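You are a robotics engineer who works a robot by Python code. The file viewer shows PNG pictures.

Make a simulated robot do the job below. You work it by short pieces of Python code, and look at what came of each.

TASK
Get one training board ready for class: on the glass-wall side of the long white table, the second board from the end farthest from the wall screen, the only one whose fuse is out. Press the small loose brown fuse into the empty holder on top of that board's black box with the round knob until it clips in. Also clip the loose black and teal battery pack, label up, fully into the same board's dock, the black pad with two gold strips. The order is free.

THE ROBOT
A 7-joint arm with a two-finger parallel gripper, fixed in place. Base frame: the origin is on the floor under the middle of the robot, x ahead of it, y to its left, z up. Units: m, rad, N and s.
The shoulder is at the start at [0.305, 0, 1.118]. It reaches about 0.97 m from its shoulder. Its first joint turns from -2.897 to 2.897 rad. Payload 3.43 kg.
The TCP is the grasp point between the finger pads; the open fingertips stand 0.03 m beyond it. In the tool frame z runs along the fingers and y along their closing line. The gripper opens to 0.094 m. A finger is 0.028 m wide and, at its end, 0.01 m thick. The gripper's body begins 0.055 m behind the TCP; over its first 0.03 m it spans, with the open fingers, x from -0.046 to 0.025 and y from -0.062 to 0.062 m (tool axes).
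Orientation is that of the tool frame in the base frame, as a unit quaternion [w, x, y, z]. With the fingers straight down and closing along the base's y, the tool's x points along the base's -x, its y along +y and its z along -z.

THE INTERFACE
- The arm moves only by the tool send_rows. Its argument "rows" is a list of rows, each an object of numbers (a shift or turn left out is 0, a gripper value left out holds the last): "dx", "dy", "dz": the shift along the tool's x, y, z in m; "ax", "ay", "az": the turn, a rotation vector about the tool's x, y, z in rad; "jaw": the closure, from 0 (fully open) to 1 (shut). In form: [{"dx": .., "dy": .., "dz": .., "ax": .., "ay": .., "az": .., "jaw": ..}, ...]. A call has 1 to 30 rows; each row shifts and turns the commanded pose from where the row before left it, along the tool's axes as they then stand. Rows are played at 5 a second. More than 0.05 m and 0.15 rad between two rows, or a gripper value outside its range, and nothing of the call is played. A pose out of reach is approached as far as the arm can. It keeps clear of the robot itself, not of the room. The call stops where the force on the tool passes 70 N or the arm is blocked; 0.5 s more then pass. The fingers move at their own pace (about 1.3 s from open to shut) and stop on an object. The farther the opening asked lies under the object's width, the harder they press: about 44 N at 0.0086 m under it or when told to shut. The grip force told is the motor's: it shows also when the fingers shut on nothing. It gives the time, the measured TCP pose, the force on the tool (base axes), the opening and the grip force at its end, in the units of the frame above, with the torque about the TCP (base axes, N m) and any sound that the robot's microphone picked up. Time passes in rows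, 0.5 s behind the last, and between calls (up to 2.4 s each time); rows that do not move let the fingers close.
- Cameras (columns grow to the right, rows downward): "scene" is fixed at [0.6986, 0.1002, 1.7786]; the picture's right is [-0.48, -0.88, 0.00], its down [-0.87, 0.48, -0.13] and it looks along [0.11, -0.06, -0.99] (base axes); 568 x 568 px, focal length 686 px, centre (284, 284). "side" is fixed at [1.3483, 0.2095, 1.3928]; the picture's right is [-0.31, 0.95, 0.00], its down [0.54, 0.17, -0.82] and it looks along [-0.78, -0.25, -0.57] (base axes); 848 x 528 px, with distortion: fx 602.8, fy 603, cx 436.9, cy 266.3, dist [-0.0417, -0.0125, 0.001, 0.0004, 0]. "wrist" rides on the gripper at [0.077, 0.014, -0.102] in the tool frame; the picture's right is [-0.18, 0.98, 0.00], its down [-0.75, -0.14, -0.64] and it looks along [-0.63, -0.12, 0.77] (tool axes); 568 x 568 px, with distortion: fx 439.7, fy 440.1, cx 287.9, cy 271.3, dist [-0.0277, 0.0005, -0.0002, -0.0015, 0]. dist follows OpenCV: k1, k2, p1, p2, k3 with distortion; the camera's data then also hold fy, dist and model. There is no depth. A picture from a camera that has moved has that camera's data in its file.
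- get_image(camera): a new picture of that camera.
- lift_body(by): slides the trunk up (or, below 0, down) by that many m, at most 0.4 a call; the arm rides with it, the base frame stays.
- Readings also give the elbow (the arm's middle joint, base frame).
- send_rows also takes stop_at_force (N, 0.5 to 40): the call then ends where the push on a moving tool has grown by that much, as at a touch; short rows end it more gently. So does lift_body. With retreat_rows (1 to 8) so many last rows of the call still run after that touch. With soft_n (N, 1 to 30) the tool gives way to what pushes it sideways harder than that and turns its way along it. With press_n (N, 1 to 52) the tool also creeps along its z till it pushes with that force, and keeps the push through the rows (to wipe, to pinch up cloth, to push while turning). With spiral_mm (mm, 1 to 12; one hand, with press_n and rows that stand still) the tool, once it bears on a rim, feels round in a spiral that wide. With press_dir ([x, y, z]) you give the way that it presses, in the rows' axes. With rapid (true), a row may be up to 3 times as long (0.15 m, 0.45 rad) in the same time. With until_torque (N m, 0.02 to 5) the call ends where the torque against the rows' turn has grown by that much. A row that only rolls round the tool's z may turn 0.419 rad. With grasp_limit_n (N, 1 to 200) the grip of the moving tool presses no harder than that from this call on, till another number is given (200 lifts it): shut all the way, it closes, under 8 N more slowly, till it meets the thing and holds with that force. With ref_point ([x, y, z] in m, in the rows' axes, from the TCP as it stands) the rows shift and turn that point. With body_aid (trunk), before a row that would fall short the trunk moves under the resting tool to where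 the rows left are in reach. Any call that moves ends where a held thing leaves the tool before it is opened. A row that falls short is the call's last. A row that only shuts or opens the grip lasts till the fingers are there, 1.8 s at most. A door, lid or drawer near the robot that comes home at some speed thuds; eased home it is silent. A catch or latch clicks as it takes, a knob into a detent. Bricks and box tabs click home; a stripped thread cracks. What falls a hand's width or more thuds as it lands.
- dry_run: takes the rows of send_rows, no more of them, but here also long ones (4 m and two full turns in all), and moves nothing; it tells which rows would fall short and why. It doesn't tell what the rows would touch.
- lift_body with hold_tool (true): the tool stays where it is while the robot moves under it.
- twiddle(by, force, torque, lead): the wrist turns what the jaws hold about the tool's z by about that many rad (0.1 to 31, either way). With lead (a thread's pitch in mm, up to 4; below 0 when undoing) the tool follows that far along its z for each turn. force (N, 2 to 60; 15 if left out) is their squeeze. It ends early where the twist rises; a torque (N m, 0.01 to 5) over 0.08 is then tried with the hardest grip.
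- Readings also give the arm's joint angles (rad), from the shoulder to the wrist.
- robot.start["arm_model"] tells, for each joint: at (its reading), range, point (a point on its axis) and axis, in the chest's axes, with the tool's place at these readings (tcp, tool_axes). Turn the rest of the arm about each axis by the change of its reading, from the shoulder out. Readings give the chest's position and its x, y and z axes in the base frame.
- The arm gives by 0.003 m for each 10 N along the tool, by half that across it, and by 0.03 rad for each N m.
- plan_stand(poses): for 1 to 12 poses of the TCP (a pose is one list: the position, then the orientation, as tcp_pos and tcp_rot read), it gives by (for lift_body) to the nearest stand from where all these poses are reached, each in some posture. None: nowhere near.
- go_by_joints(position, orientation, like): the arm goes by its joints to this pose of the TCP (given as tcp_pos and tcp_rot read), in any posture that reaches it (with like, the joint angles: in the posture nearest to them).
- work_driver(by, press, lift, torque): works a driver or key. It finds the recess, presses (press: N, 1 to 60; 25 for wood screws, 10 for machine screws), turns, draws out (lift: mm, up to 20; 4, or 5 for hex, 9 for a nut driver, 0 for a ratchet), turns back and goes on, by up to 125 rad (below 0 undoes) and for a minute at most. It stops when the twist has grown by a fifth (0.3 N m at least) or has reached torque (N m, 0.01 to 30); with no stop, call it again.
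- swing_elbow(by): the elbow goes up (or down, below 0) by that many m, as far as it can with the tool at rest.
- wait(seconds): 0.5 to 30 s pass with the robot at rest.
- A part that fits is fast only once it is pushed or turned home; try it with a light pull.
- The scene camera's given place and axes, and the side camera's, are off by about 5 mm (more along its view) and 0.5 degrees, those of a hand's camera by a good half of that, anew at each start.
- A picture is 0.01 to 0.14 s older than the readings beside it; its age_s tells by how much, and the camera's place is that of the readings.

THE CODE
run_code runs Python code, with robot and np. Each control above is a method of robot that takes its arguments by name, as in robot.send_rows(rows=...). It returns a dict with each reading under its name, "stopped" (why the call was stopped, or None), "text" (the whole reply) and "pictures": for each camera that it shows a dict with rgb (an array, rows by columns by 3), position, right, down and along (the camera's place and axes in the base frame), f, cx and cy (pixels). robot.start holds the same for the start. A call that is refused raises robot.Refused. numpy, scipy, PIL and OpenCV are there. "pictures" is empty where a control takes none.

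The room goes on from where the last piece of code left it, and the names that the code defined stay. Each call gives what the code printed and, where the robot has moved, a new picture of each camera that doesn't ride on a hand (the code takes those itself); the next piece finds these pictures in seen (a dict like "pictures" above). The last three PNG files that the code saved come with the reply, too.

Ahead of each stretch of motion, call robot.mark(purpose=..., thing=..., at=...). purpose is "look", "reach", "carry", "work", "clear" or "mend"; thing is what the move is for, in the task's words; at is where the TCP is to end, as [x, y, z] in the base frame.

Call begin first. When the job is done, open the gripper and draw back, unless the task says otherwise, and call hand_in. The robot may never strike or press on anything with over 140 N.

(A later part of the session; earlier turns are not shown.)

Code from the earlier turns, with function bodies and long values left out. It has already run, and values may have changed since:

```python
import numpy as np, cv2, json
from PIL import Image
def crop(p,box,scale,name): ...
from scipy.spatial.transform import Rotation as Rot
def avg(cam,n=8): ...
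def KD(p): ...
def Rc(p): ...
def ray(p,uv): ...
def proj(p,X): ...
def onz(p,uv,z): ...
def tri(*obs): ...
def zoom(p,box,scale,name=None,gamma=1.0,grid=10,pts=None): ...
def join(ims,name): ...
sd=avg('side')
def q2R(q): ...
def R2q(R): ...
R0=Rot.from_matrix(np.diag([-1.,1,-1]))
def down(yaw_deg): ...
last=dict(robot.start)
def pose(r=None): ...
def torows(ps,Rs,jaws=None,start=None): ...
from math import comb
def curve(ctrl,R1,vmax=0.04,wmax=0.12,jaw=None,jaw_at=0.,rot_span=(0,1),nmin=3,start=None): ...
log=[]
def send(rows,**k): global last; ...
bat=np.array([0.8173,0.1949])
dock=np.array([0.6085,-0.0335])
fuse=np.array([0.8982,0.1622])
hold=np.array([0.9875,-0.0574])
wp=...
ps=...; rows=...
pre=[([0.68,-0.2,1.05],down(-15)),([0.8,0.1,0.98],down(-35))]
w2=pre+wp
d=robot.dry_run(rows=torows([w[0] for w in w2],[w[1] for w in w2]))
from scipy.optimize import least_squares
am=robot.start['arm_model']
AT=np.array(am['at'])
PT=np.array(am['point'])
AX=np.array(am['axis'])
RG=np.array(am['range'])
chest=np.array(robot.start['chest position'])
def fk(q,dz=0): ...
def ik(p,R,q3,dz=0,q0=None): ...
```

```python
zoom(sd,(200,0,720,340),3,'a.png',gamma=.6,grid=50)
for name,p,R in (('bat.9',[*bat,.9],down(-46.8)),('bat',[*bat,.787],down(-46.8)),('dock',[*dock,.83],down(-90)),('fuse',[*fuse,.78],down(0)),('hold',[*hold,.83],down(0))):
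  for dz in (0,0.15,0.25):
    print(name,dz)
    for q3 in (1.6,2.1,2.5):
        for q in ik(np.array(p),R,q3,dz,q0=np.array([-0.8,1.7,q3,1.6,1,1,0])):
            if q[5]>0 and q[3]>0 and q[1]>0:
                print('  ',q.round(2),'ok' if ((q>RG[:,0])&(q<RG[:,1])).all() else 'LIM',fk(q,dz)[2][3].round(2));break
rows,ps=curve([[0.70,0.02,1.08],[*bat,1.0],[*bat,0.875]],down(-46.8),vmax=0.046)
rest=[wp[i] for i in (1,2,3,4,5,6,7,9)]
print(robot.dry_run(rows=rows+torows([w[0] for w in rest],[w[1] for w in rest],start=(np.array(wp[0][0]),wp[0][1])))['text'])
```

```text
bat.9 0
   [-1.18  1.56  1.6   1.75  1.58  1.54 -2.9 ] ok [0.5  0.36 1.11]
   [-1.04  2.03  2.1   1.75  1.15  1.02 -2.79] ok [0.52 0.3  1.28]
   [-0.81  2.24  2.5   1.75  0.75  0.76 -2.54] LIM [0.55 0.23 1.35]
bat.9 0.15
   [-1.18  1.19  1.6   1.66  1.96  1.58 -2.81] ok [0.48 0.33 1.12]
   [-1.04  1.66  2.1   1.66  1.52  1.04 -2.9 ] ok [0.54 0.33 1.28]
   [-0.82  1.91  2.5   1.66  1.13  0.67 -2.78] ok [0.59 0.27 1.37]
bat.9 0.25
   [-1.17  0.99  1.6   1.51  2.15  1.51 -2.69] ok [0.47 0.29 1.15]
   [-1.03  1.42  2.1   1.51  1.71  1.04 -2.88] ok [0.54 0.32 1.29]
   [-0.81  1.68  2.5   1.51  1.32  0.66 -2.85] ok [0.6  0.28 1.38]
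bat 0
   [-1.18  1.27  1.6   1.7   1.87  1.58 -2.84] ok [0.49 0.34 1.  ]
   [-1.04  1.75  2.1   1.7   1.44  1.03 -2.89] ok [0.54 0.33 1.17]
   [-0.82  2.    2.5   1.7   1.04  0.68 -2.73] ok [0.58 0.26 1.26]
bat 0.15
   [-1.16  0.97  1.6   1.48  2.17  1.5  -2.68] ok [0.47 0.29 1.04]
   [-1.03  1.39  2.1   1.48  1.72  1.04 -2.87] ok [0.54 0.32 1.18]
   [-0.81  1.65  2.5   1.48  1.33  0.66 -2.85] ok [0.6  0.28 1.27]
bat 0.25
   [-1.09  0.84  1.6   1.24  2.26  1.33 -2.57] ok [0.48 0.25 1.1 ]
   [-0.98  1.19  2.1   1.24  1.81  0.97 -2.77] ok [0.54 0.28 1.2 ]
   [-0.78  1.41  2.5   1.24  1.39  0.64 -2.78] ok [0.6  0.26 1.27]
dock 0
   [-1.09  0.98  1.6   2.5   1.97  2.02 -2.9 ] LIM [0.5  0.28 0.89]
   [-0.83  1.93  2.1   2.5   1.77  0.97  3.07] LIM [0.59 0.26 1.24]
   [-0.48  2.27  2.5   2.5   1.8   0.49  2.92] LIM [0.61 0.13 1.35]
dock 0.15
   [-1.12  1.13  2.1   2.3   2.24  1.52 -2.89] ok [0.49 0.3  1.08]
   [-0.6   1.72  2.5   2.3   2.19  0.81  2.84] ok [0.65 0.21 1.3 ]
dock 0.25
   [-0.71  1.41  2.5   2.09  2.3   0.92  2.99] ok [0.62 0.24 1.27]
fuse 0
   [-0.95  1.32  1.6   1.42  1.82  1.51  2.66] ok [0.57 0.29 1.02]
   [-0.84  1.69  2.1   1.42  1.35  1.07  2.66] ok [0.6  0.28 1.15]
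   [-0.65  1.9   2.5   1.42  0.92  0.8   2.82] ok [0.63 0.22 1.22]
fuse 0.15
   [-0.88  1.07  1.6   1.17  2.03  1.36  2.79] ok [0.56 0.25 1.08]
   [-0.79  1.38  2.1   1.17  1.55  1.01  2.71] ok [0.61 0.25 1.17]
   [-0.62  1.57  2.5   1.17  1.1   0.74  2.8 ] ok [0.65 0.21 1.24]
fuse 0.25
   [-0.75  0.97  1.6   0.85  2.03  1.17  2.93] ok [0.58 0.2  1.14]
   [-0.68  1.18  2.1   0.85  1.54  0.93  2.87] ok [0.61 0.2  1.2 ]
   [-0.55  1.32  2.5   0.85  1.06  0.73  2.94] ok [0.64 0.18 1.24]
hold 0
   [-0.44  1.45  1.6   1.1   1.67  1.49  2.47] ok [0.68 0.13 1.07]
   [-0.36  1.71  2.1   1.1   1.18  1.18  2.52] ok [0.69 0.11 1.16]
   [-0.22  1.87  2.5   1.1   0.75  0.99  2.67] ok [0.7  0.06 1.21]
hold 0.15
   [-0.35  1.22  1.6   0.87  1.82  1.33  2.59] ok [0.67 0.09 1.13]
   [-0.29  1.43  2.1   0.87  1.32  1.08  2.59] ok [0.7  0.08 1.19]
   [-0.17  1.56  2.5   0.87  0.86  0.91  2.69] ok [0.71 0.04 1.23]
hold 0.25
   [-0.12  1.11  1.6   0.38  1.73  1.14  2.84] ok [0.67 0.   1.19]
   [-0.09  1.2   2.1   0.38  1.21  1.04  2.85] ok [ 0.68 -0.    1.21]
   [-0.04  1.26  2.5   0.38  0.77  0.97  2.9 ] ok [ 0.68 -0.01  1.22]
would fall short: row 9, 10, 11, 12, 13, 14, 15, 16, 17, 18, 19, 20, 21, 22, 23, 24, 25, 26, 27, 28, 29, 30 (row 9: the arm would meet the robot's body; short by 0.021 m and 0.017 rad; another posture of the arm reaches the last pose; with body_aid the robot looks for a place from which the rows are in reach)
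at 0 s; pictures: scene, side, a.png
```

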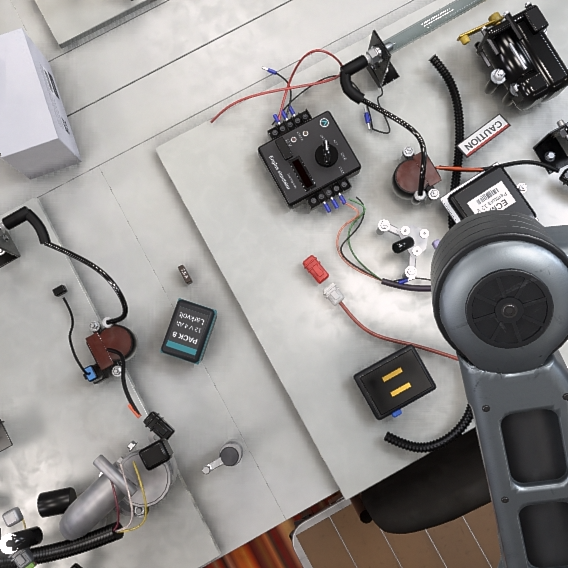

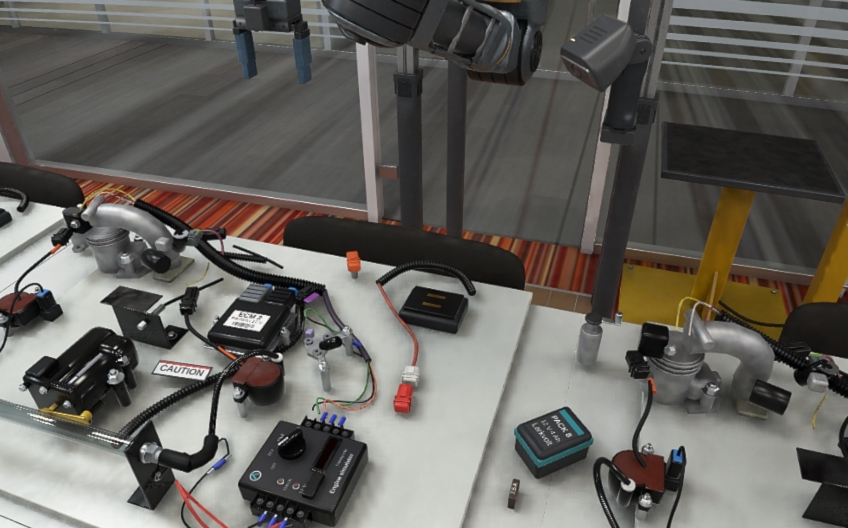

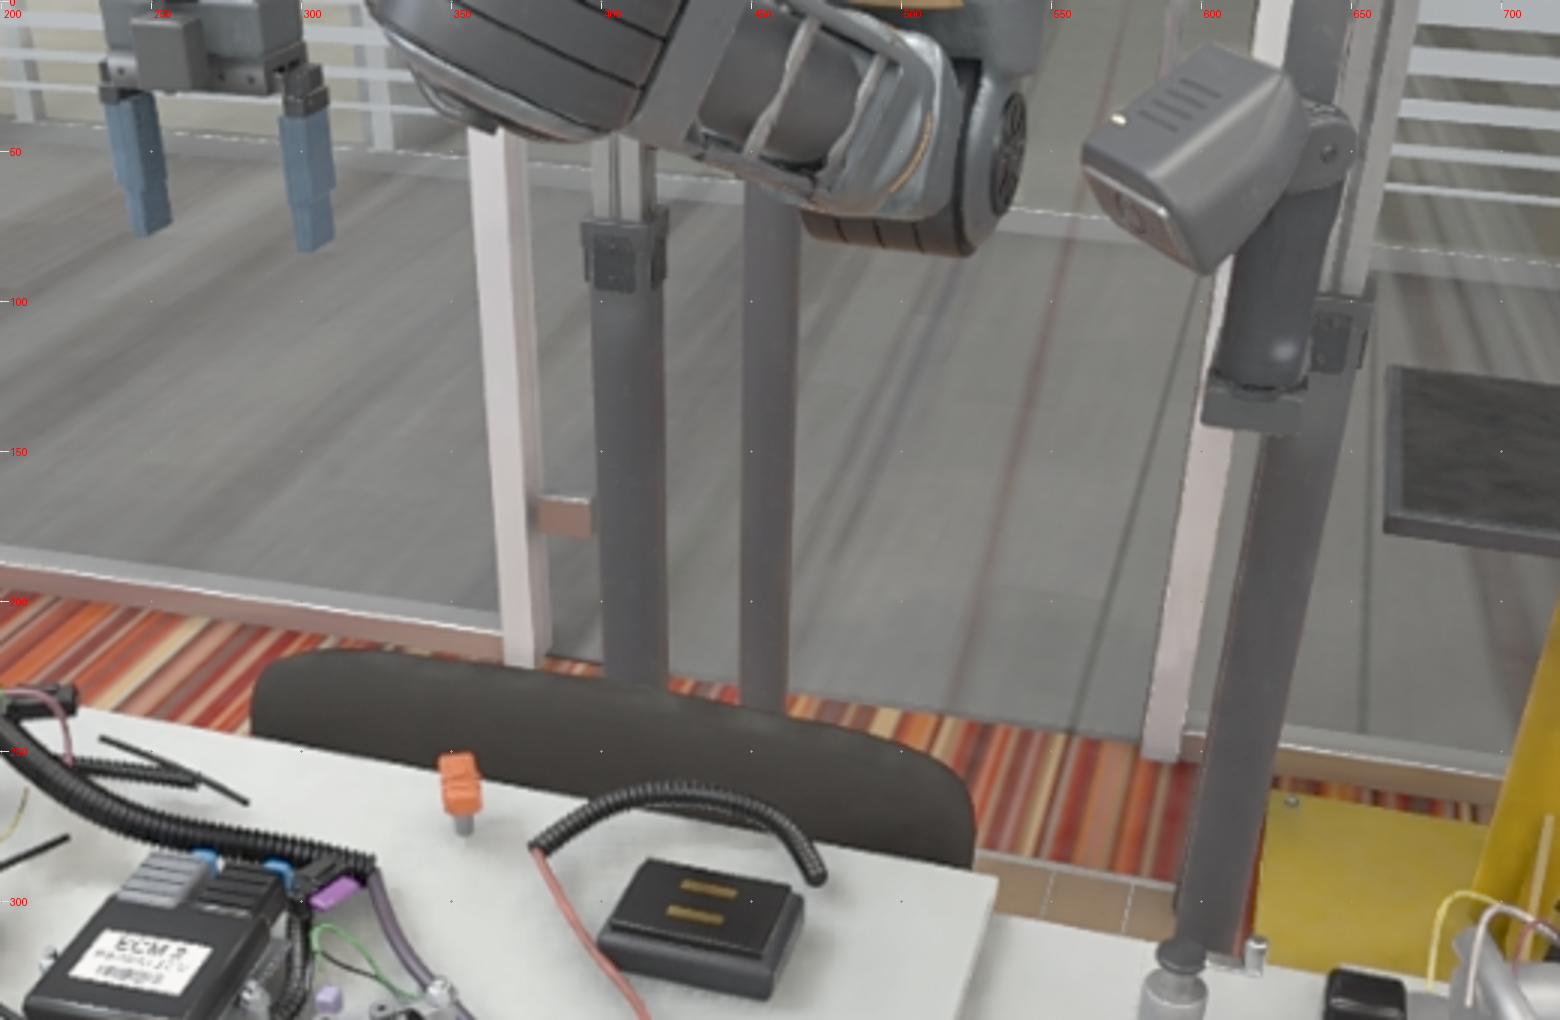

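```python
robot.mark(purpose='reach',thing='black and teal battery pack',at=[0.8173,0.1949,0.875])
r=robot.lift_body(by=0.18,hold_tool=True); last=r; print(r['text'])
for yf in (0,180):
    wp=[([0.65,-0.1,1.07],down(60)),([*bat,0.875],down(133.2)),([*bat,0.787],down(133.2)),([*bat,0.88],down(133.2)),([*dock,0.88],down(90)),([*dock,0.825],down(90)),([*dock,0.9],down(90)),([*fuse,0.86],down(yf)),([*fuse,0.777],down(yf)),([*fuse,0.87],down(yf)),([*hold,0.87],down(yf)),([*hold,0.82],down(yf))]
    print(yf,robot.dry_run(rows=torows([w[0] for w in wp],[w[1] for w in wp]))['text'])
rows,ps=curve([[0.70,0.02,1.08],[*bat,1.0],[*bat,0.875]],down(133.2),vmax=0.046,wmax=0.145)
print(len(rows)); print(robot.dry_run(rows=rows)['text'])
```

```text
time: 3.2
tcp_pos: [0.4637, -0.3518, 1.1046]
tcp_rot: [-0.001, 0.001, 1.0, 0.001]
contact_force: [0.2, 0.1, 0.3]
moment: [0.01, 0.02, 0.0]
grip_width: 0.0942
gripper_force: 0.0
joint angles: [0.112, 1.7, 1.604, 2.299, 1.496, 1.461, 0.738]
elbow: [0.6976, -0.0832, 1.3486]
trunk travel left (down, up): [-0.413, 0.077]
chest position: [0.3065, -0.0002, 1.297]
chest axes: [[1.0, 0.0, -0.0015], [0.0, 1.0, 0.0003], [0.0015, -0.0003, 1.0]]
0 would fall short: row 2, 3, 4, 5, 6, 7, 8, 9, 10, 11 (row 2: the arm would meet the robot's body; short by 0.391 m and 1.274 rad; another posture of the arm reaches the last pose; with body_aid the robot looks for a place from which the rows are in reach)
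180 would fall short: row 2, 3, 4, 5, 6, 7, 8, 9, 10, 11 (row 2: the arm would meet the robot's body; short by 0.391 m and 1.274 rad; another posture of the arm reaches the last pose; with body_aid the robot looks for a place from which the rows are in reach)
23
would fall short: row 10, 11, 12, 13, 14, 15, 16, 17, 18, 19, 20, 21, 22, 23 (row 10: the arm would meet the robot's body; short by 0.005 m and 0.017 rad; another posture of the arm reaches the last pose; with body_aid the robot looks for a place from which the rows are in reach)
at 3 s; pictures: scene, side
```

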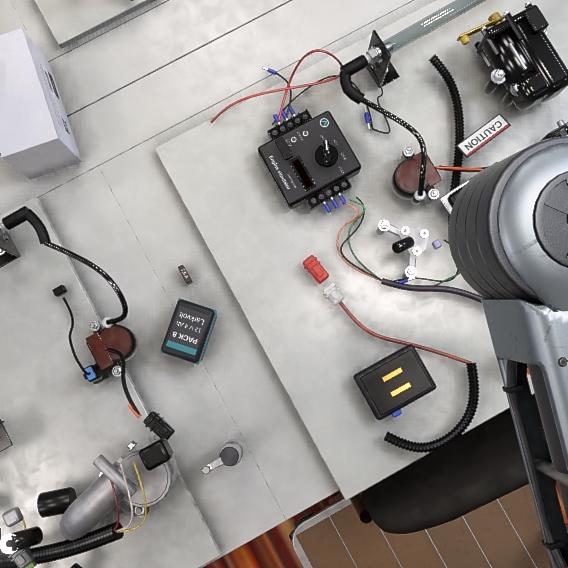

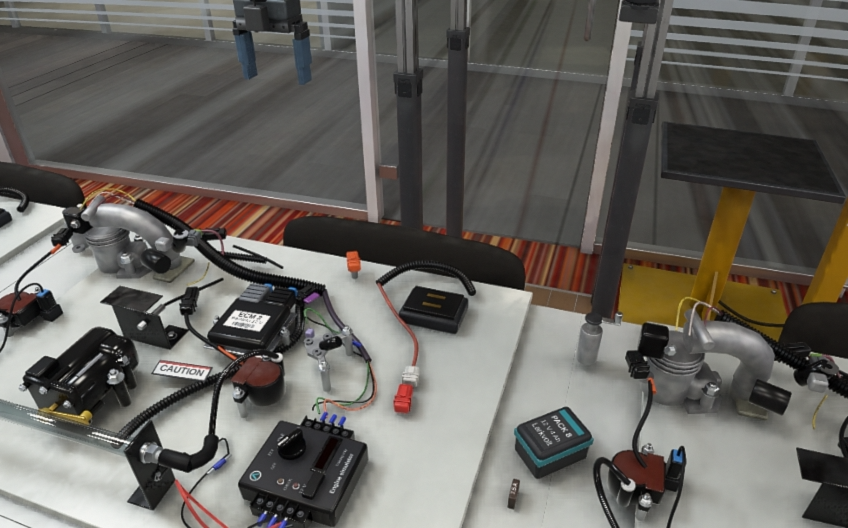

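```python
DZ=0.1795
qn=np.array(last['joint angles'])
def iks(p,R,q3,dz=DZ):
    def f(x):
        q=np.insert(x,2,q3);a,b,_=fk(q,dz);return np.r_[a-p,0.3*(b*R.inv()).as_rotvec()]
    out=[]
    for x7 in (0,2,-2):
        r=least_squares(f,[0.4,1.3,1.6,-1.8,1.3,x7])
        q=np.insert((r.x+np.pi)%(2*np.pi)-np.pi,2,q3)
        if r.cost<1e-8 and q[3]>0 and q[1]>0:
            q2=q.copy();q2[4]+=np.pi;q2[5]*=-1;q2[6]+=np.pi;q2=(q2+np.pi)%(2*np.pi)-np.pi
            return [k for k in (q,q2) if ((k>RG[:,0])&(k<RG[:,1])).all()]
    return []
def jpath(qa,qb,show=False):
    T=[fk(qa+(qb-qa)*t,DZ) for t in np.linspace(0,1,21)]
    P=np.array([t[0] for t in T]);a,b=P[0],P[-1]
    u=np.clip((P-a)@(b-a)/((b-a)@(b-a)),0,1);dev=np.linalg.norm(P-a-u[:,None]*(b-a),axis=1)
    if show:
        for t in T[::2]: print(t[0].round(2),t[1].as_matrix()[:,2].round(2),t[2][3].round(2),t[2][5].round(2))
    return round(dev.max(),3),round(P[:,2].min(),3),round(min(t[2][3][2] for t in T),3)
for z in (0.9,1.0):
  for q3 in (-0.6,-1.0,-1.4,-1.8,-2.2):
    for q in iks(np.array([*bat,z]),down(133.2),q3): print(z,q.round(2),jpath(qn,q))
print('dock')
for q3 in (-1.4,-1.8,-2.0,-2.2,-2.4,-2.5):
    for q in iks(np.array([*dock,.83]),down(90),q3): print(q.round(2),fk(q,DZ)[2][3].round(2))
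```

```text
0.9 [ 0.29  0.68 -1.    1.62 -2.53  1.96  1.66] (np.float64(0.51), np.float64(0.9), np.float64(0.999))
0.9 [ 0.29  0.68 -1.    1.62  0.61 -1.96 -1.48] (np.float64(0.699), np.float64(0.9), np.float64(0.999))
0.9 [ 0.43  0.94 -1.4   1.62 -2.2   1.74  1.9 ] (np.float64(0.56), np.float64(0.9), np.float64(1.067))
0.9 [ 0.43  0.94 -1.4   1.62  0.94 -1.74 -1.24] (np.float64(0.762), np.float64(0.9), np.float64(1.067))
0.9 [ 0.42  1.32 -1.8   1.62 -1.84  1.36  2.08] (np.float64(0.641), np.float64(0.9), np.float64(1.189))
0.9 [ 0.42  1.32 -1.8   1.62  1.3  -1.36 -1.06] (np.float64(0.833), np.float64(0.9), np.float64(1.189))
0.9 [ 0.26  1.66 -2.2   1.62 -1.49  0.94  2.12] (np.float64(0.724), np.float64(0.9), np.float64(1.313))
0.9 [ 0.26  1.66 -2.2   1.62  1.65 -0.94 -1.02] (np.float64(0.89), np.float64(0.9), np.float64(1.313))
1.0 [ 0.43  1.16 -1.4   1.72 -1.96  1.79  2.03] (np.float64(0.537), np.float64(1.0), np.float64(1.143))
1.0 [ 0.43  1.16 -1.4   1.72  1.18 -1.79 -1.11] (np.float64(0.761), np.float64(1.0), np.float64(1.143))
1.0 [ 0.42  1.56 -1.8   1.72 -1.61  1.35  2.12] (np.float64(0.626), np.float64(1.0), np.float64(1.286))
1.0 [ 0.42  1.56 -1.8   1.72  1.53 -1.35 -1.02] (np.float64(0.828), np.float64(1.0), np.float64(1.286))
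1.0 [ 0.26  1.91 -2.2   1.72 -1.26  0.93  2.06] (np.float64(0.705), np.float64(1.0), np.float64(1.35))
1.0 [ 0.26  1.91 -2.2   1.72  1.88 -0.93 -1.08] (np.float64(0.876), np.float64(1.0), np.float64(1.35))
dock
[ 1.25  1.21 -2.2   2.24 -2.26  1.36  2.75] [ 0.45 -0.34  1.13]
[ 1.25  1.21 -2.2   2.24  0.88 -1.36 -0.39] [ 0.45 -0.34  1.13]
[ 0.97  1.52 -2.4   2.24  0.93 -1.   -0.08] [ 0.55 -0.32  1.25]
[ 0.85  1.62 -2.5   2.24  0.92 -0.85  0.05] [ 0.59 -0.29  1.29]
at 3 s; pictures: none, as the robot has not moved
```

```python
robot.mark(purpose='reach',thing='black and teal battery pack',at=[0.8173,0.1949,1.0])
try:
    r=robot.go_by_joints(position=[0.8173,0.1949,1.0],orientation=[float(v) for v in R2q(down(133.2))],like=[0.35,1.75,-2.0,1.72,1.7,-1.14,-1.03]); last=r; print(r['text'])
    W1=avg('wrist',4); Image.fromarray(W1['rgb']).resize((1136,1136),Image.BICUBIC).save('a.png')
except robot.Refused as e: print('refused',e)
```

```text
refused it found no way there; nothing moved
at 3 s; pictures: scene, side
```

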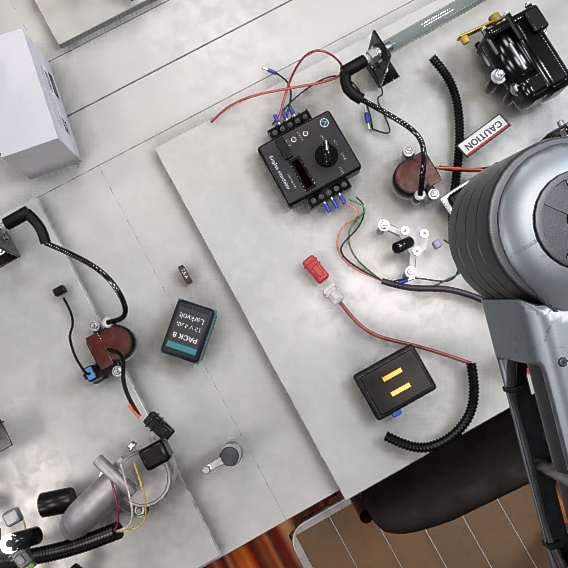

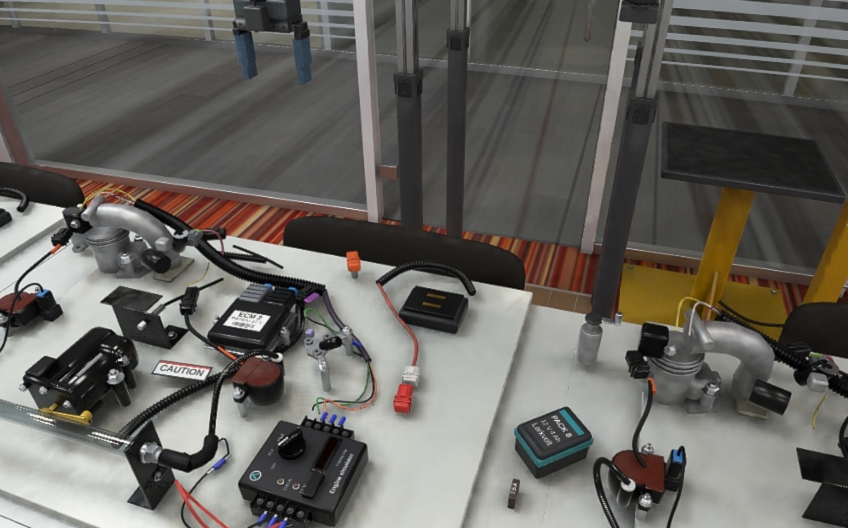

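```python
from scipy.optimize import minimize
AXn=AX/np.linalg.norm(AX,axis=1)[:,None]
KK=[np.array([[0,-a[2],a[1]],[a[2],0,-a[0]],[-a[1],a[0],0]]) for a in AXn]
def fkv(Q,dz=DZ):
    n=len(Q);R=np.tile(np.eye(3),(n,1,1));t=np.zeros((n,3));pts=[]
    for i in range(7):
        pts.append(R@PT[i]+t);a=(Q[:,i]-AT[i])[:,None,None]
        Ri=np.eye(3)+np.sin(a)*KK[i]+(1-np.cos(a))*(KK[i]@KK[i])
        t=t+np.einsum('nij,nj->ni',R,PT[i]-Ri@PT[i]);R=R@Ri
    c=chest+[0,0,dz]
    return R@np.array(am['tcp'])+t+c,R@np.array(am['tool_axes']).T,np.array(pts)+c
tt=np.linspace(0,1,17)[:,None]
def leg(qa,qb):
    P,R,J=fkv(qa+(qb-qa)*tt);a,b=P[0],P[-1]
    u=np.clip((P-a)@(b-a)/((b-a)@(b-a)+1e-9),0,1);dev=np.linalg.norm(P-a-u[:,None]*(b-a),axis=1).max()
    rot=np.arccos(np.clip((np.einsum('nij,nij->n',R[1:],R[:-1])-1)/2,-1,1)).sum()
    return dev,min(a[2],b[2])-P[:,2].min(),np.linalg.norm(np.diff(P,axis=0),axis=1).sum(),min(P[:,2].min(),J[5][:,2].min()-.05,J[3][:,2].min()),rot
res=[]
rng=np.random.default_rng(0)
import time;t0=time.time()
for yaw in (133.2,-46.8):
 for q3 in (-1.2,-1.6,-2.0):
  for qg in iks(np.array([*bat,0.97]),down(yaw),q3):
    if abs(qg[6])>1.6: continue
    def cost(v):
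        c=0
        for a,b in ((qn,v),(v,qg)):
            dev,sink,L,mz,rot=leg(a,b);c+=L+0.1*rot+30*max(0,dev-.17)+30*max(0,sink-.03)+30*max(0,.96-mz)
        return c
    best=None
    B=[(max(l+.05,-0.4) if i==0 else l+.05,h-.05) for i,(l,h) in enumerate(RG)]
    for k in range(5):
        v0=(qn+qg)/2+rng.normal(0,.5,7);v0[1]=1.0;v0[3]=rng.uniform(.2,1.2);v0=np.clip(v0,[b[0] for b in B],[b[1] for b in B])
        o=minimize(cost,v0,method='SLSQP',bounds=B,options={'maxiter':60})
        if best is None or o.fun<best.fun: best=o
    res.append((best.fun,yaw,qg,best.x))
    print(round(best.fun,2),yaw,qg.round(2),best.x.round(2),fk(best.x,DZ)[0].round(2),np.round(leg(qn,best.x),2),np.round(leg(best.x,qg),2))
print(time.time()-t0)
```

```text
2.71 133.2 [ 0.38  0.92 -1.2   1.7   0.92 -1.94 -1.26] [-0.39  1.56  1.57  0.53 -0.59  1.29 -0.11] [ 1.09 -0.06  1.41] [0.17 0.   0.85 1.11 3.68] [0.17 0.   1.09 0.97 4.02]
6.07 133.2 [ 0.45  1.28 -1.6   1.7   1.28 -1.58 -1.07] [-0.4   1.22  0.08  2.52 -1.96  1.96  0.37] [0.55 0.27 1.5 ] [0.17 0.   0.84 1.11 2.47] [0.28 0.   1.25 0.97 5.15]
4.51 133.2 [ 0.36  1.67 -2.    1.7   1.63 -1.13 -1.02] [ 2.07  1.39 -1.94  2.52  0.54  1.96 -0.53] [ 0.37 -0.16  1.33] [0.24 0.   0.94 1.11 2.97] [0.17 0.   0.82 0.97 3.32]
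1.43 -46.8 [ 0.38  0.92 -1.2   1.7  -2.22  1.94 -1.26] [ 0.45  0.82 -0.06  2.52 -0.15  1.96 -0.27] [ 0.43 -0.02  1.3 ] [0.16 0.   0.54 1.05 1.12] [0.14 0.   0.64 0.97 1.41]
1.47 -46.8 [ 0.45  1.28 -1.6   1.7  -1.86  1.58 -1.07] [ 0.54  1.1  -0.1   2.52 -0.09  1.96 -0.27] [ 0.42 -0.04  1.33] [0.16 0.   0.54 1.11 0.91] [0.17 0.   0.71 0.97 1.27]
1.61 -46.8 [ 0.36  1.67 -2.    1.7  -1.51  1.13 -1.02] [ 0.07  1.63 -0.27  2.52 -0.77  1.96  0.15] [0.43 0.15 1.39] [0.17 0.   0.7  1.11 1.2 ] [0.17 0.   0.71 0.97 0.78]
3.834120512008667
at 3 s; pictures: none, as the robot has not moved
```

```python
done=False
for yaw,q3,br in ((-46.8,-2.0,1),(-46.8,-1.6,1),(133.2,-1.6,-1)):
    qg=[q for q in iks(np.array([*bat,1.0]),down(yaw),q3) if np.sign(q[5])==br][0]
    try:
        r=robot.go_by_joints(position=[0.8173,0.1949,1.0],orientation=[float(v) for v in R2q(down(yaw))],like=[float(v) for v in qg]); last=r; print(r['text']); done=True;break
    except robot.Refused as e: print(yaw,q3,'refused',e)
if done:
    W1=avg('wrist',4); Image.fromarray(W1['rgb']).resize((1136,1136),Image.BICUBIC).save('a.png')
```

```text
-46.8 -2.0 refused it found no way there; nothing moved
-46.8 -1.6 refused it found no way there; nothing moved
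133.2 -1.6 refused it found no way there; nothing moved
at 3 s; pictures: scene, side
```

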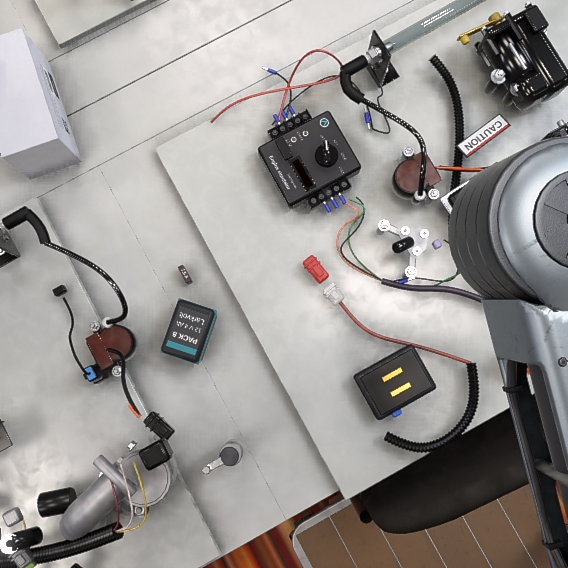

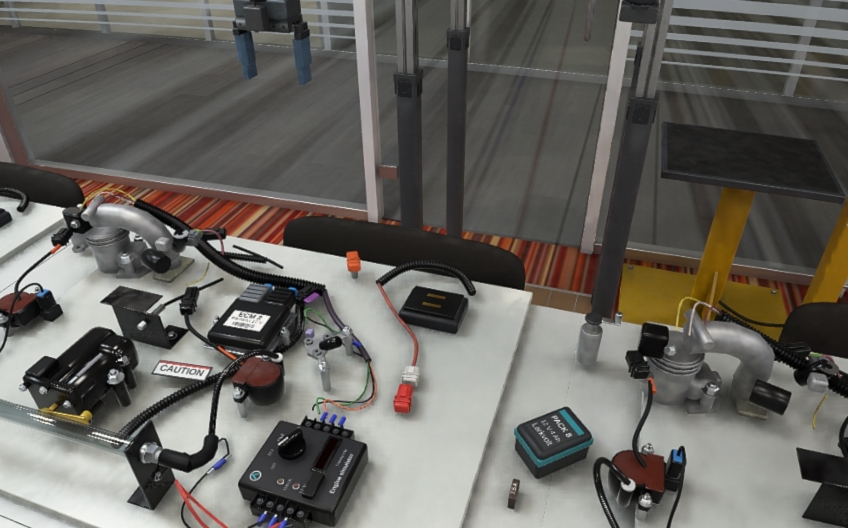

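```python
sh=chest+[0,0,DZ]
def segd(P,a,b):
    ab=b-a;u=np.clip(((P-a)*ab).sum(-1)/(ab*ab).sum(-1),0,1);return np.linalg.norm(P-a-u[...,None]*ab,axis=-1)
def clear(Q):
    P,R,J=fkv(Q);c=[]
    for off,rad in (([0,0,0],.065),([0,0,-.08],.07),([.08,.014,-.105],.045),([0,0,-.2],.07)):
        X=P+R@np.array(off)
        c+=[segd(X,sh,sh+[0,0,.5])-.115-rad,np.linalg.norm(X-(sh+[-.03,.16,0]),axis=1)-.1-rad,segd(X,J[1],J[3])-.07-rad,X[:,0]-.25-rad,np.linalg.norm(X-[.7,.1,1.78],axis=1)-.1-rad,np.linalg.norm(X-[1.35,.21,1.39],axis=1)-.1-rad]
    return np.min(c)
t0=time.time();res=[]
B1=[(-0.4 if i==0 else l+.05,h-.05) for i,(l,h) in enumerate(RG)]
for nv in (1,2):
 for yaw,br in ((-46.8,1),(133.2,-1)):
  for q3 in (-1.3,-1.6,-2.0):
    qg=[q for q in iks(np.array([*bat,1.0]),down(yaw),q3) if np.sign(q[5])==br][0]
    def cost(x):
        V=[qn,*x.reshape(-1,7),qg];c=0
        for a,b in zip(V,V[1:]):
            dev,sink,L,mz,rot=leg(a,b);c+=L+0.1*rot+.05*np.abs(b-a).max()+30*max(0,dev-.175)+30*max(0,sink-.03)+30*max(0,.95-mz)+30*max(0,.01-clear(a+(b-a)*tt))
        return c
    best=None
    for k in range(6):
        v0=np.array([qn+(qg-qn)*(j+1)/(nv+1)+rng.normal(0,.35,7) for j in range(nv)]);v0[:,1]=rng.uniform(.6,1.4)
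        if k%2: v0[:,3]=rng.uniform(.2,1.)
        v0=np.clip(v0,[b[0] for b in B1],[b[1] for b in B1]).ravel()
        o=minimize(cost,v0,method='SLSQP',bounds=B1*nv,options={'maxiter':60})
        if best is None or o.fun<best.fun: best=o
    V=[qn,*best.x.reshape(-1,7),qg];res.append((best.fun,V))
    print(len(res)-1,round(best.fun,2),yaw,q3)
    for a,b in zip(V,V[1:]): print('    ',b.round(2),fk(b,DZ)[0].round(2),fk(b,DZ)[1].as_matrix()[:,2].round(2),np.round(leg(a,b),2),round(clear(a+(b-a)*tt),3))
print(time.time()-t0)
```

```text
0 1.64 -46.8 -1.3
     [ 0.26  0.74  0.2   2.25 -0.03  1.96  0.1 ] [ 0.48 -0.08  1.33] [-0.88  0.43 -0.22] [0.14 0.   0.49 1.03 1.5 ] 0.01
     [ 0.41  1.07 -1.3   1.72 -2.05  1.88 -1.16] [0.82 0.19 1.  ] [-0. -0. -1.] [0.16 0.   0.66 1.   1.64] 0.012
1 1.71 -46.8 -1.6
     [ 0.33  0.86 -0.05  2.19 -0.16  1.96 -0.07] [ 0.52 -0.03  1.36] [-0.86  0.41 -0.3 ] [0.17 0.   0.58 1.07 1.47] 0.01
     [ 0.45  1.36 -1.6   1.72 -1.79  1.57 -1.05] [0.82 0.19 1.  ] [ 0. -0. -1.] [0.17 0.   0.66 1.   1.49] 0.03
2 2.97 -46.8 -2.0
     [ 0.78  1.27 -0.53  2.15  0.43  1.96 -0.13] [ 0.47 -0.12  1.46] [-0.95 -0.08 -0.3 ] [0.2  0.   0.65 1.11 1.36] 0.01
     [ 0.36  1.75 -2.    1.72 -1.44  1.12 -1.03] [0.82 0.19 1.  ] [-0. -0. -1.] [0.18 0.   0.79 1.   1.83] 0.01
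3 3.43 133.2 -1.3
     [-0.4   1.7   1.6   0.53 -0.8   1.34 -0.17] [ 1.06 -0.04  1.52] [ 0.06 -0.75  0.66] [0.18 0.   0.89 1.11 3.68] 0.087
     [ 0.41  1.07 -1.3   1.72  1.09 -1.88 -1.16] [0.82 0.19 1.  ] [ 0. -0. -1.] [0.18 0.   1.2  1.   3.97] 0.1
4 5.56 133.2 -1.6
     [-0.4   1.78  1.51  0.37 -0.93  1.57 -0.16] [1.   0.04 1.62] [-0.15 -0.61  0.77] [0.2  0.   0.96 1.11 3.59] 0.087
     [ 0.45  1.36 -1.6   1.72  1.36 -1.57 -1.05] [0.82 0.19 1.  ] [ 0. -0. -1.] [0.22 0.   1.39 1.   3.99] 0.104
5 7.22 133.2 -2.0
     [-0.4   1.02  0.01  1.96 -1.54  1.96 -0.1 ] [0.64 0.34 1.39] [-0.44  0.82 -0.36] [0.25 0.   0.98 1.11 2.56] 0.01
     [ 0.36  1.75 -2.    1.72  1.7  -1.12 -1.03] [0.82 0.19 1.  ] [ 0. -0. -1.] [0.23 0.   1.18 1.   4.55] 0.142
6 1.46 -46.8 -1.3
     [-0.12  0.91  0.95  2.26  0.71  1.96  0.71] [ 0.45 -0.21  1.22] [-0.82  0.15 -0.55] [0.03 0.   0.2  1.07 1.03] 0.077
     [ 0.83  0.69 -0.77  2.23 -1.01  1.96 -0.88] [0.61 0.07 1.19] [-0.47  0.73 -0.5 ] [0.14 0.   0.46 1.01 1.01] 0.01
     [ 0.41  1.07 -1.3   1.72 -2.05  1.88 -1.16] [0.82 0.19 1.  ] [-0. -0. -1.] [0.02 0.   0.32 1.   1.07] 0.124
7 1.47 -46.8 -1.6
     [-0.12  0.97  0.96  2.28  0.77  1.96  0.89] [ 0.45 -0.21  1.21] [-0.77  0.13 -0.63] [0.03 0.   0.19 1.09 0.96] 0.083
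     [ 0.87  0.76 -0.89  2.19 -0.96  1.96 -0.84] [0.61 0.07 1.18] [-0.55  0.66 -0.52] [0.16 0.   0.49 1.02 0.94] 0.01
     [ 0.45  1.36 -1.6   1.72 -1.79  1.57 -1.05] [0.82 0.19 1.  ] [ 0. -0. -1.] [0.04 0.   0.32 1.   1.06] 0.125
8 1.53 -46.8 -2.0
     [-0.07  0.88  0.89  2.19  0.67  1.96  0.9 ] [ 0.46 -0.22  1.23] [-0.88  0.13 -0.46] [0.04 0.   0.2  1.06 1.17] 0.085
     [ 1.05  1.01 -1.06  2.22 -0.67  1.96 -0.85] [0.56 0.01 1.21] [-0.69  0.47 -0.54] [0.15 0.   0.44 1.06 0.57] 0.015
     [ 0.36  1.75 -2.    1.72 -1.44  1.12 -1.03] [0.82 0.19 1.  ] [-0. -0. -1.] [0.06 0.   0.41 1.   1.13] 0.081
9 2.21 133.2 -1.3
     [-0.33  0.46  0.83  2.25  1.14  0.9   0.15] [ 0.6  -0.32  1.3 ] [-0.35 -0.84  0.42] [0.1  0.   0.36 0.95 2.44] 0.084
     [ 0.88  0.44 -0.2   2.11  1.77 -0.97 -0.71] [ 0.78 -0.18  1.32] [0.7  0.53 0.49] [0.12 0.   0.36 0.95 2.16] 0.181
     [ 0.41  1.07 -1.3   1.72  1.09 -1.88 -1.16] [0.82 0.19 1.  ] [ 0. -0. -1.] [0.11 0.   0.57 0.95 2.47] 0.202
10 2.22 133.2 -1.6
     [-0.4   0.44  0.39  2.25  0.82  0.86  0.47] [ 0.67 -0.12  1.39] [-0.13 -0.69  0.71] [0.15 0.   0.58 0.95 2.62] 0.084
     [ 1.33  0.46 -0.81  2.38  1.88 -0.68 -0.78] [ 0.71 -0.09  1.36] [0.57 0.6  0.55] [0.09 0.   0.23 0.95 1.89] 0.158
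     [ 0.45  1.36 -1.6   1.72  1.36 -1.57 -1.05] [0.82 0.19 1.  ] [ 0. -0. -1.] [0.08 0.   0.52 0.95 2.43] 0.158
11 2.07 133.2 -2.0
     [-0.1   0.45  0.49  2.25  0.24  1.96  0.5 ] [ 0.48 -0.1   1.25] [-0.99  0.12  0.04] [0.09 0.   0.37 0.95 1.71] 0.024
     [ 1.64  0.67 -1.67  2.32 -0.32  1.13 -0.35] [0.57 0.05 1.25] [-0.24  0.79  0.56] [0.11 0.   0.3  0.95 1.26] 0.011
     [ 0.36  1.75 -2.    1.72  1.7  -1.12 -1.03] [0.82 0.19 1.  ] [ 0. -0. -1.] [0.1  0.03 0.53 0.97 2.94] 0.095
51.70672130584717
at 3 s; pictures: none, as the robot has not moved
```

```python
def gj(q,p=None,R=None):
    global last
    if p is None: p,R,_=fk(q,DZ)
    r=robot.go_by_joints(position=[float(v) for v in p],orientation=[float(v) for v in R2q(R)],like=[float(v) for v in q]); last=r; print(r['text']); return r
robot.mark(purpose='reach',thing='black and teal battery pack',at=[0.8173,0.1949,1.0])
V=res[1][1]; done=False
try:
    gj(V[1])
    for q3 in (-1.9,-1.75,-1.6,-1.45,-1.3):
        qg=[q for q in iks(np.array([*bat,1.0]),down(-46.8),q3) if q[5]>0][0]
        try: gj(qg,[*bat,1.0],down(-46.8));done=True;break
        except robot.Refused as e: print(q3,'refused',e)
except robot.Refused as e: print('via refused',e)
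if done:
    W1=avg('wrist',4); W1['pose']=pose(); Image.fromarray(W1['rgb']).resize((1136,1136),Image.BICUBIC).save('a.png')
```

```text
via refused it found no way there; nothing moved
at 3 s; pictures: scene, side
```

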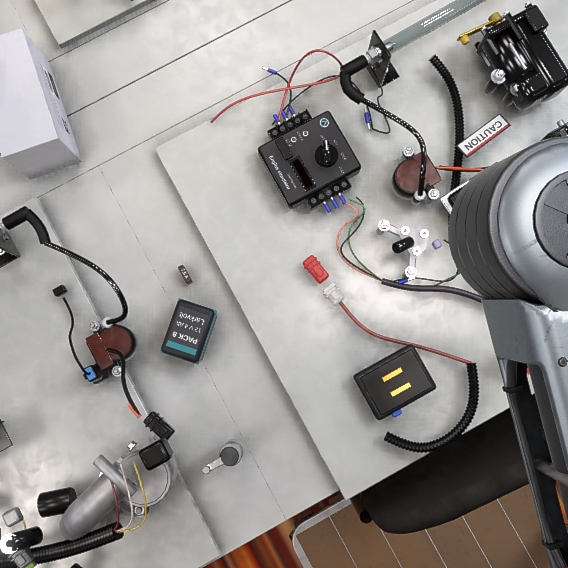

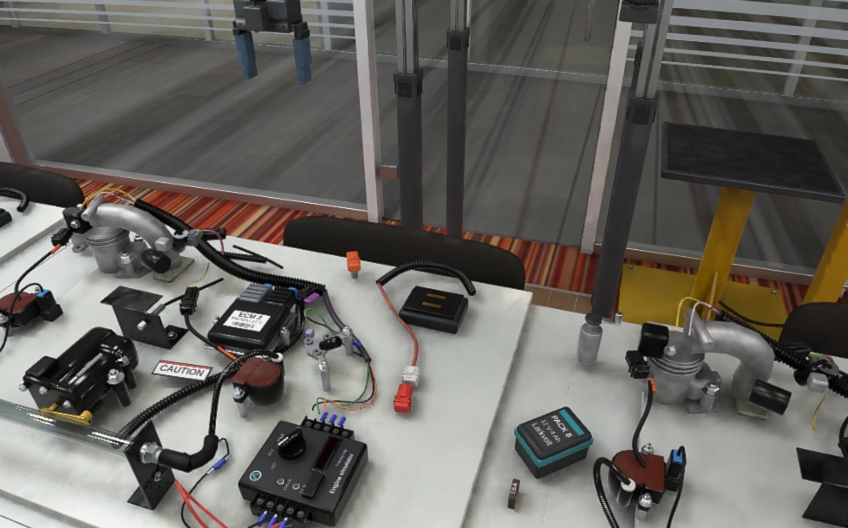

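```python
def dry_joint(V,n):
    Q=np.concatenate([a+(b-a)*np.linspace(0,1,k+1)[1:,None] for a,b,k in zip(V,V[1:],n)])
    P,R,_=fkv(Q)
    try: return robot.dry_run(rows=torows(P,[Rot.from_matrix(r) for r in R]))['text']
    except robot.Refused as e: return 'refused '+str(e)
print(dry_joint(res[1][1][:2],[15]))
print(dry_joint(res[1][1],[15,15]))
print(dry_joint(res[8][1],[9,12,9]))
print(dry_joint(res[7][1],[9,12,9]))
print(dry_joint(res[3][1],[15,15]))
print(dry_joint(res[9][1],[10,10,10]))
print(dry_joint(res[10][1],[10,10,10]))
```

```text
would fall short: row 7, 8, 9, 10, 11, 12, 13 (row 7: the arm would meet the robot's body; short by 0.018 m and 0.052 rad; another posture of the arm reaches the last pose; with body_aid the robot looks for a place from which the rows are in reach)
would fall short: row 7, 8, 9, 10, 11, 12, 13, 14, 15, 16, 17, 18, 19, 20, 21, 22, 23, 24, 25, 26, 27, 28, 29, 30 (row 7: the arm would meet the robot's body; short by 0.018 m and 0.052 rad; another posture of the arm reaches the last pose; with body_aid the robot looks for a place from which the rows are in reach)
every row is in reach
every row is in reach
every row is in reach
every row is in reach
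would fall short: row 28 (row 28: the arm would meet the robot's body; short by 0.016 m and 0.122 rad; another posture of the arm reaches the last pose; with body_aid the robot looks for a place from which the rows are in reach)
at 3 s; pictures: scene, side
```

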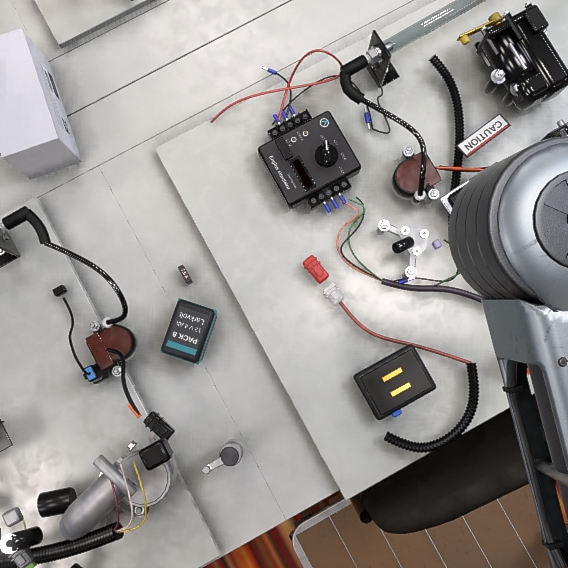

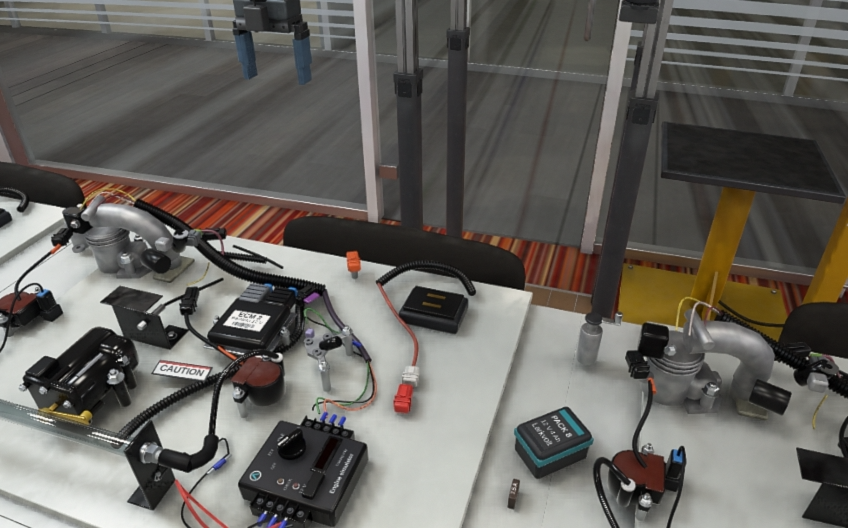

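```python
from scipy.ndimage import gaussian_filter1d
def smooth_route(V,sig,n=None):
    Q=np.concatenate([V[0][None]]+[a+(b-a)*np.linspace(0,1,101)[1:,None] for a,b in zip(V,V[1:])])
    E=np.concatenate([2*Q[0]-Q[100:0:-1],Q,2*Q[-1]-Q[-2:-102:-1]]);Q=gaussian_filter1d(E,sig,axis=0)[100:-100]
    P,R,_=fkv(Q);Rs=Rot.from_matrix(R)
    P=P+(pose()[0]-P[0])*np.linspace(1,0,len(P))[:,None]
    c=np.r_[0,np.cumsum(np.maximum(np.linalg.norm(np.diff(P,axis=0),axis=1)/.049,(Rs[:-1].inv()*Rs[1:]).magnitude()/.147))]
    n=n or 30
    w=np.ones(n);w[[0,-1]]=.4;w[[1,-2]]=.8;s=np.cumsum(w)/w.sum()*c[-1]
    from scipy.spatial.transform import Slerp
    s[-1]=c[-1]
    return np.array([np.interp(s,c,P[:,k]) for k in range(3)]).T,Slerp(c,Rs)(s),c[-1]/w.sum()
rest=[([*bat,0.787],down(-46.8)),([*bat,0.88],down(-46.8)),([*dock,0.88],down(-90)),([*dock,0.82],down(-90)),([*dock,0.9],down(-90)),([*fuse,0.86],down(0)),([*fuse,0.777],down(0)),([*fuse,0.87],down(0)),([*hold,0.87],down(0)),([*hold,0.81],down(0))]
for i in (8,7):
  for sig in (5,15,25):
    P,Rs,u=smooth_route(res[i][1],sig)
    print(i,sig,round(u,2),robot.dry_run(rows=torows(P,Rs))['text'][:120])
    P,Rs,u=smooth_route(res[i][1],sig,20)
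    print('    all:',robot.dry_run(rows=torows(list(P)+[w[0] for w in rest],list(Rs)+[w[1] for w in rest]))['text'][:200])
```

```text
8 5 0.91 every row is in reach
    all: every row is in reach
8 15 0.88 every row is in reach
    all: every row is in reach
8 25 0.87 every row is in reach
    all: every row is in reach
7 5 0.85 every row is in reach
    all: every row is in reach
7 15 0.83 every row is in reach
    all: every row is in reach
7 25 0.83 every row is in reach
    all: every row is in reach
at 3 s; pictures: scene, side
```

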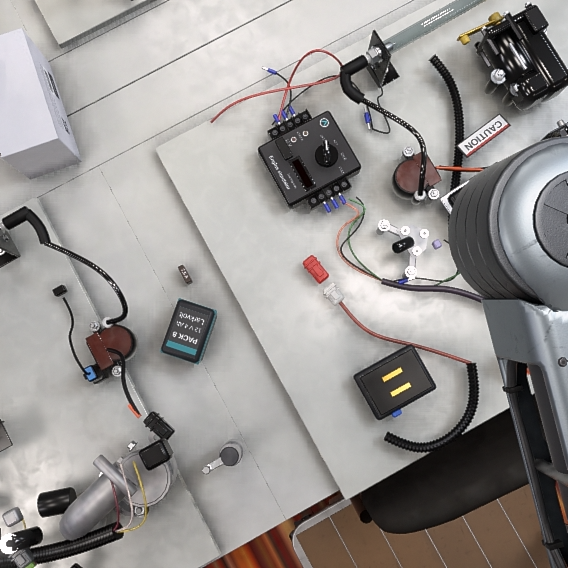

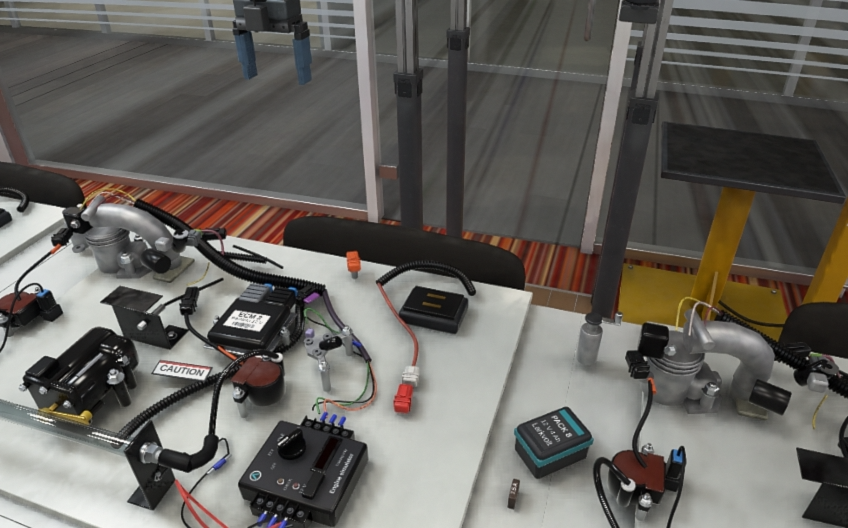

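```python
P,Rs,u=smooth_route(res[8][1],25)
robot.mark(purpose='reach',thing='black and teal battery pack',at=[0.8173,0.1949,1.0])
r=send(torows(P,Rs))
def wshot(name='a.png',n=4):
    W=avg('wrist',n); W['pose']=pose(); Image.fromarray(W['rgb']).resize((1136,1136),Image.BICUBIC).save(name); return W
W1=wshot()
```

```text
time: 11.1
tcp_pos: [0.8148, 0.1948, 1.0003]
tcp_rot: [0.0, 0.396, 0.918, -0.001]
contact_force: [-0.3, 1.3, -0.9]
moment: [-0.03, -0.03, 0.01]
grip_width: 0.0942
gripper_force: 0.1
joint angles: [0.452, 1.358, -1.597, 1.737, -1.787, 1.583, -1.04]
elbow: [0.6742, -0.138, 1.2091]
joints allow a turn about the tool's z of: [4.189, -1.92]
trunk travel left (down, up): [-0.413, 0.077]
chest position: [0.3072, 0.0002, 1.2971]
chest axes: [[1.0, 0.0, -0.0017], [0.0, 1.0, -0.0002], [0.0017, 0.0002, 1.0]]
at 11 s; pictures: scene, side, a.png
```

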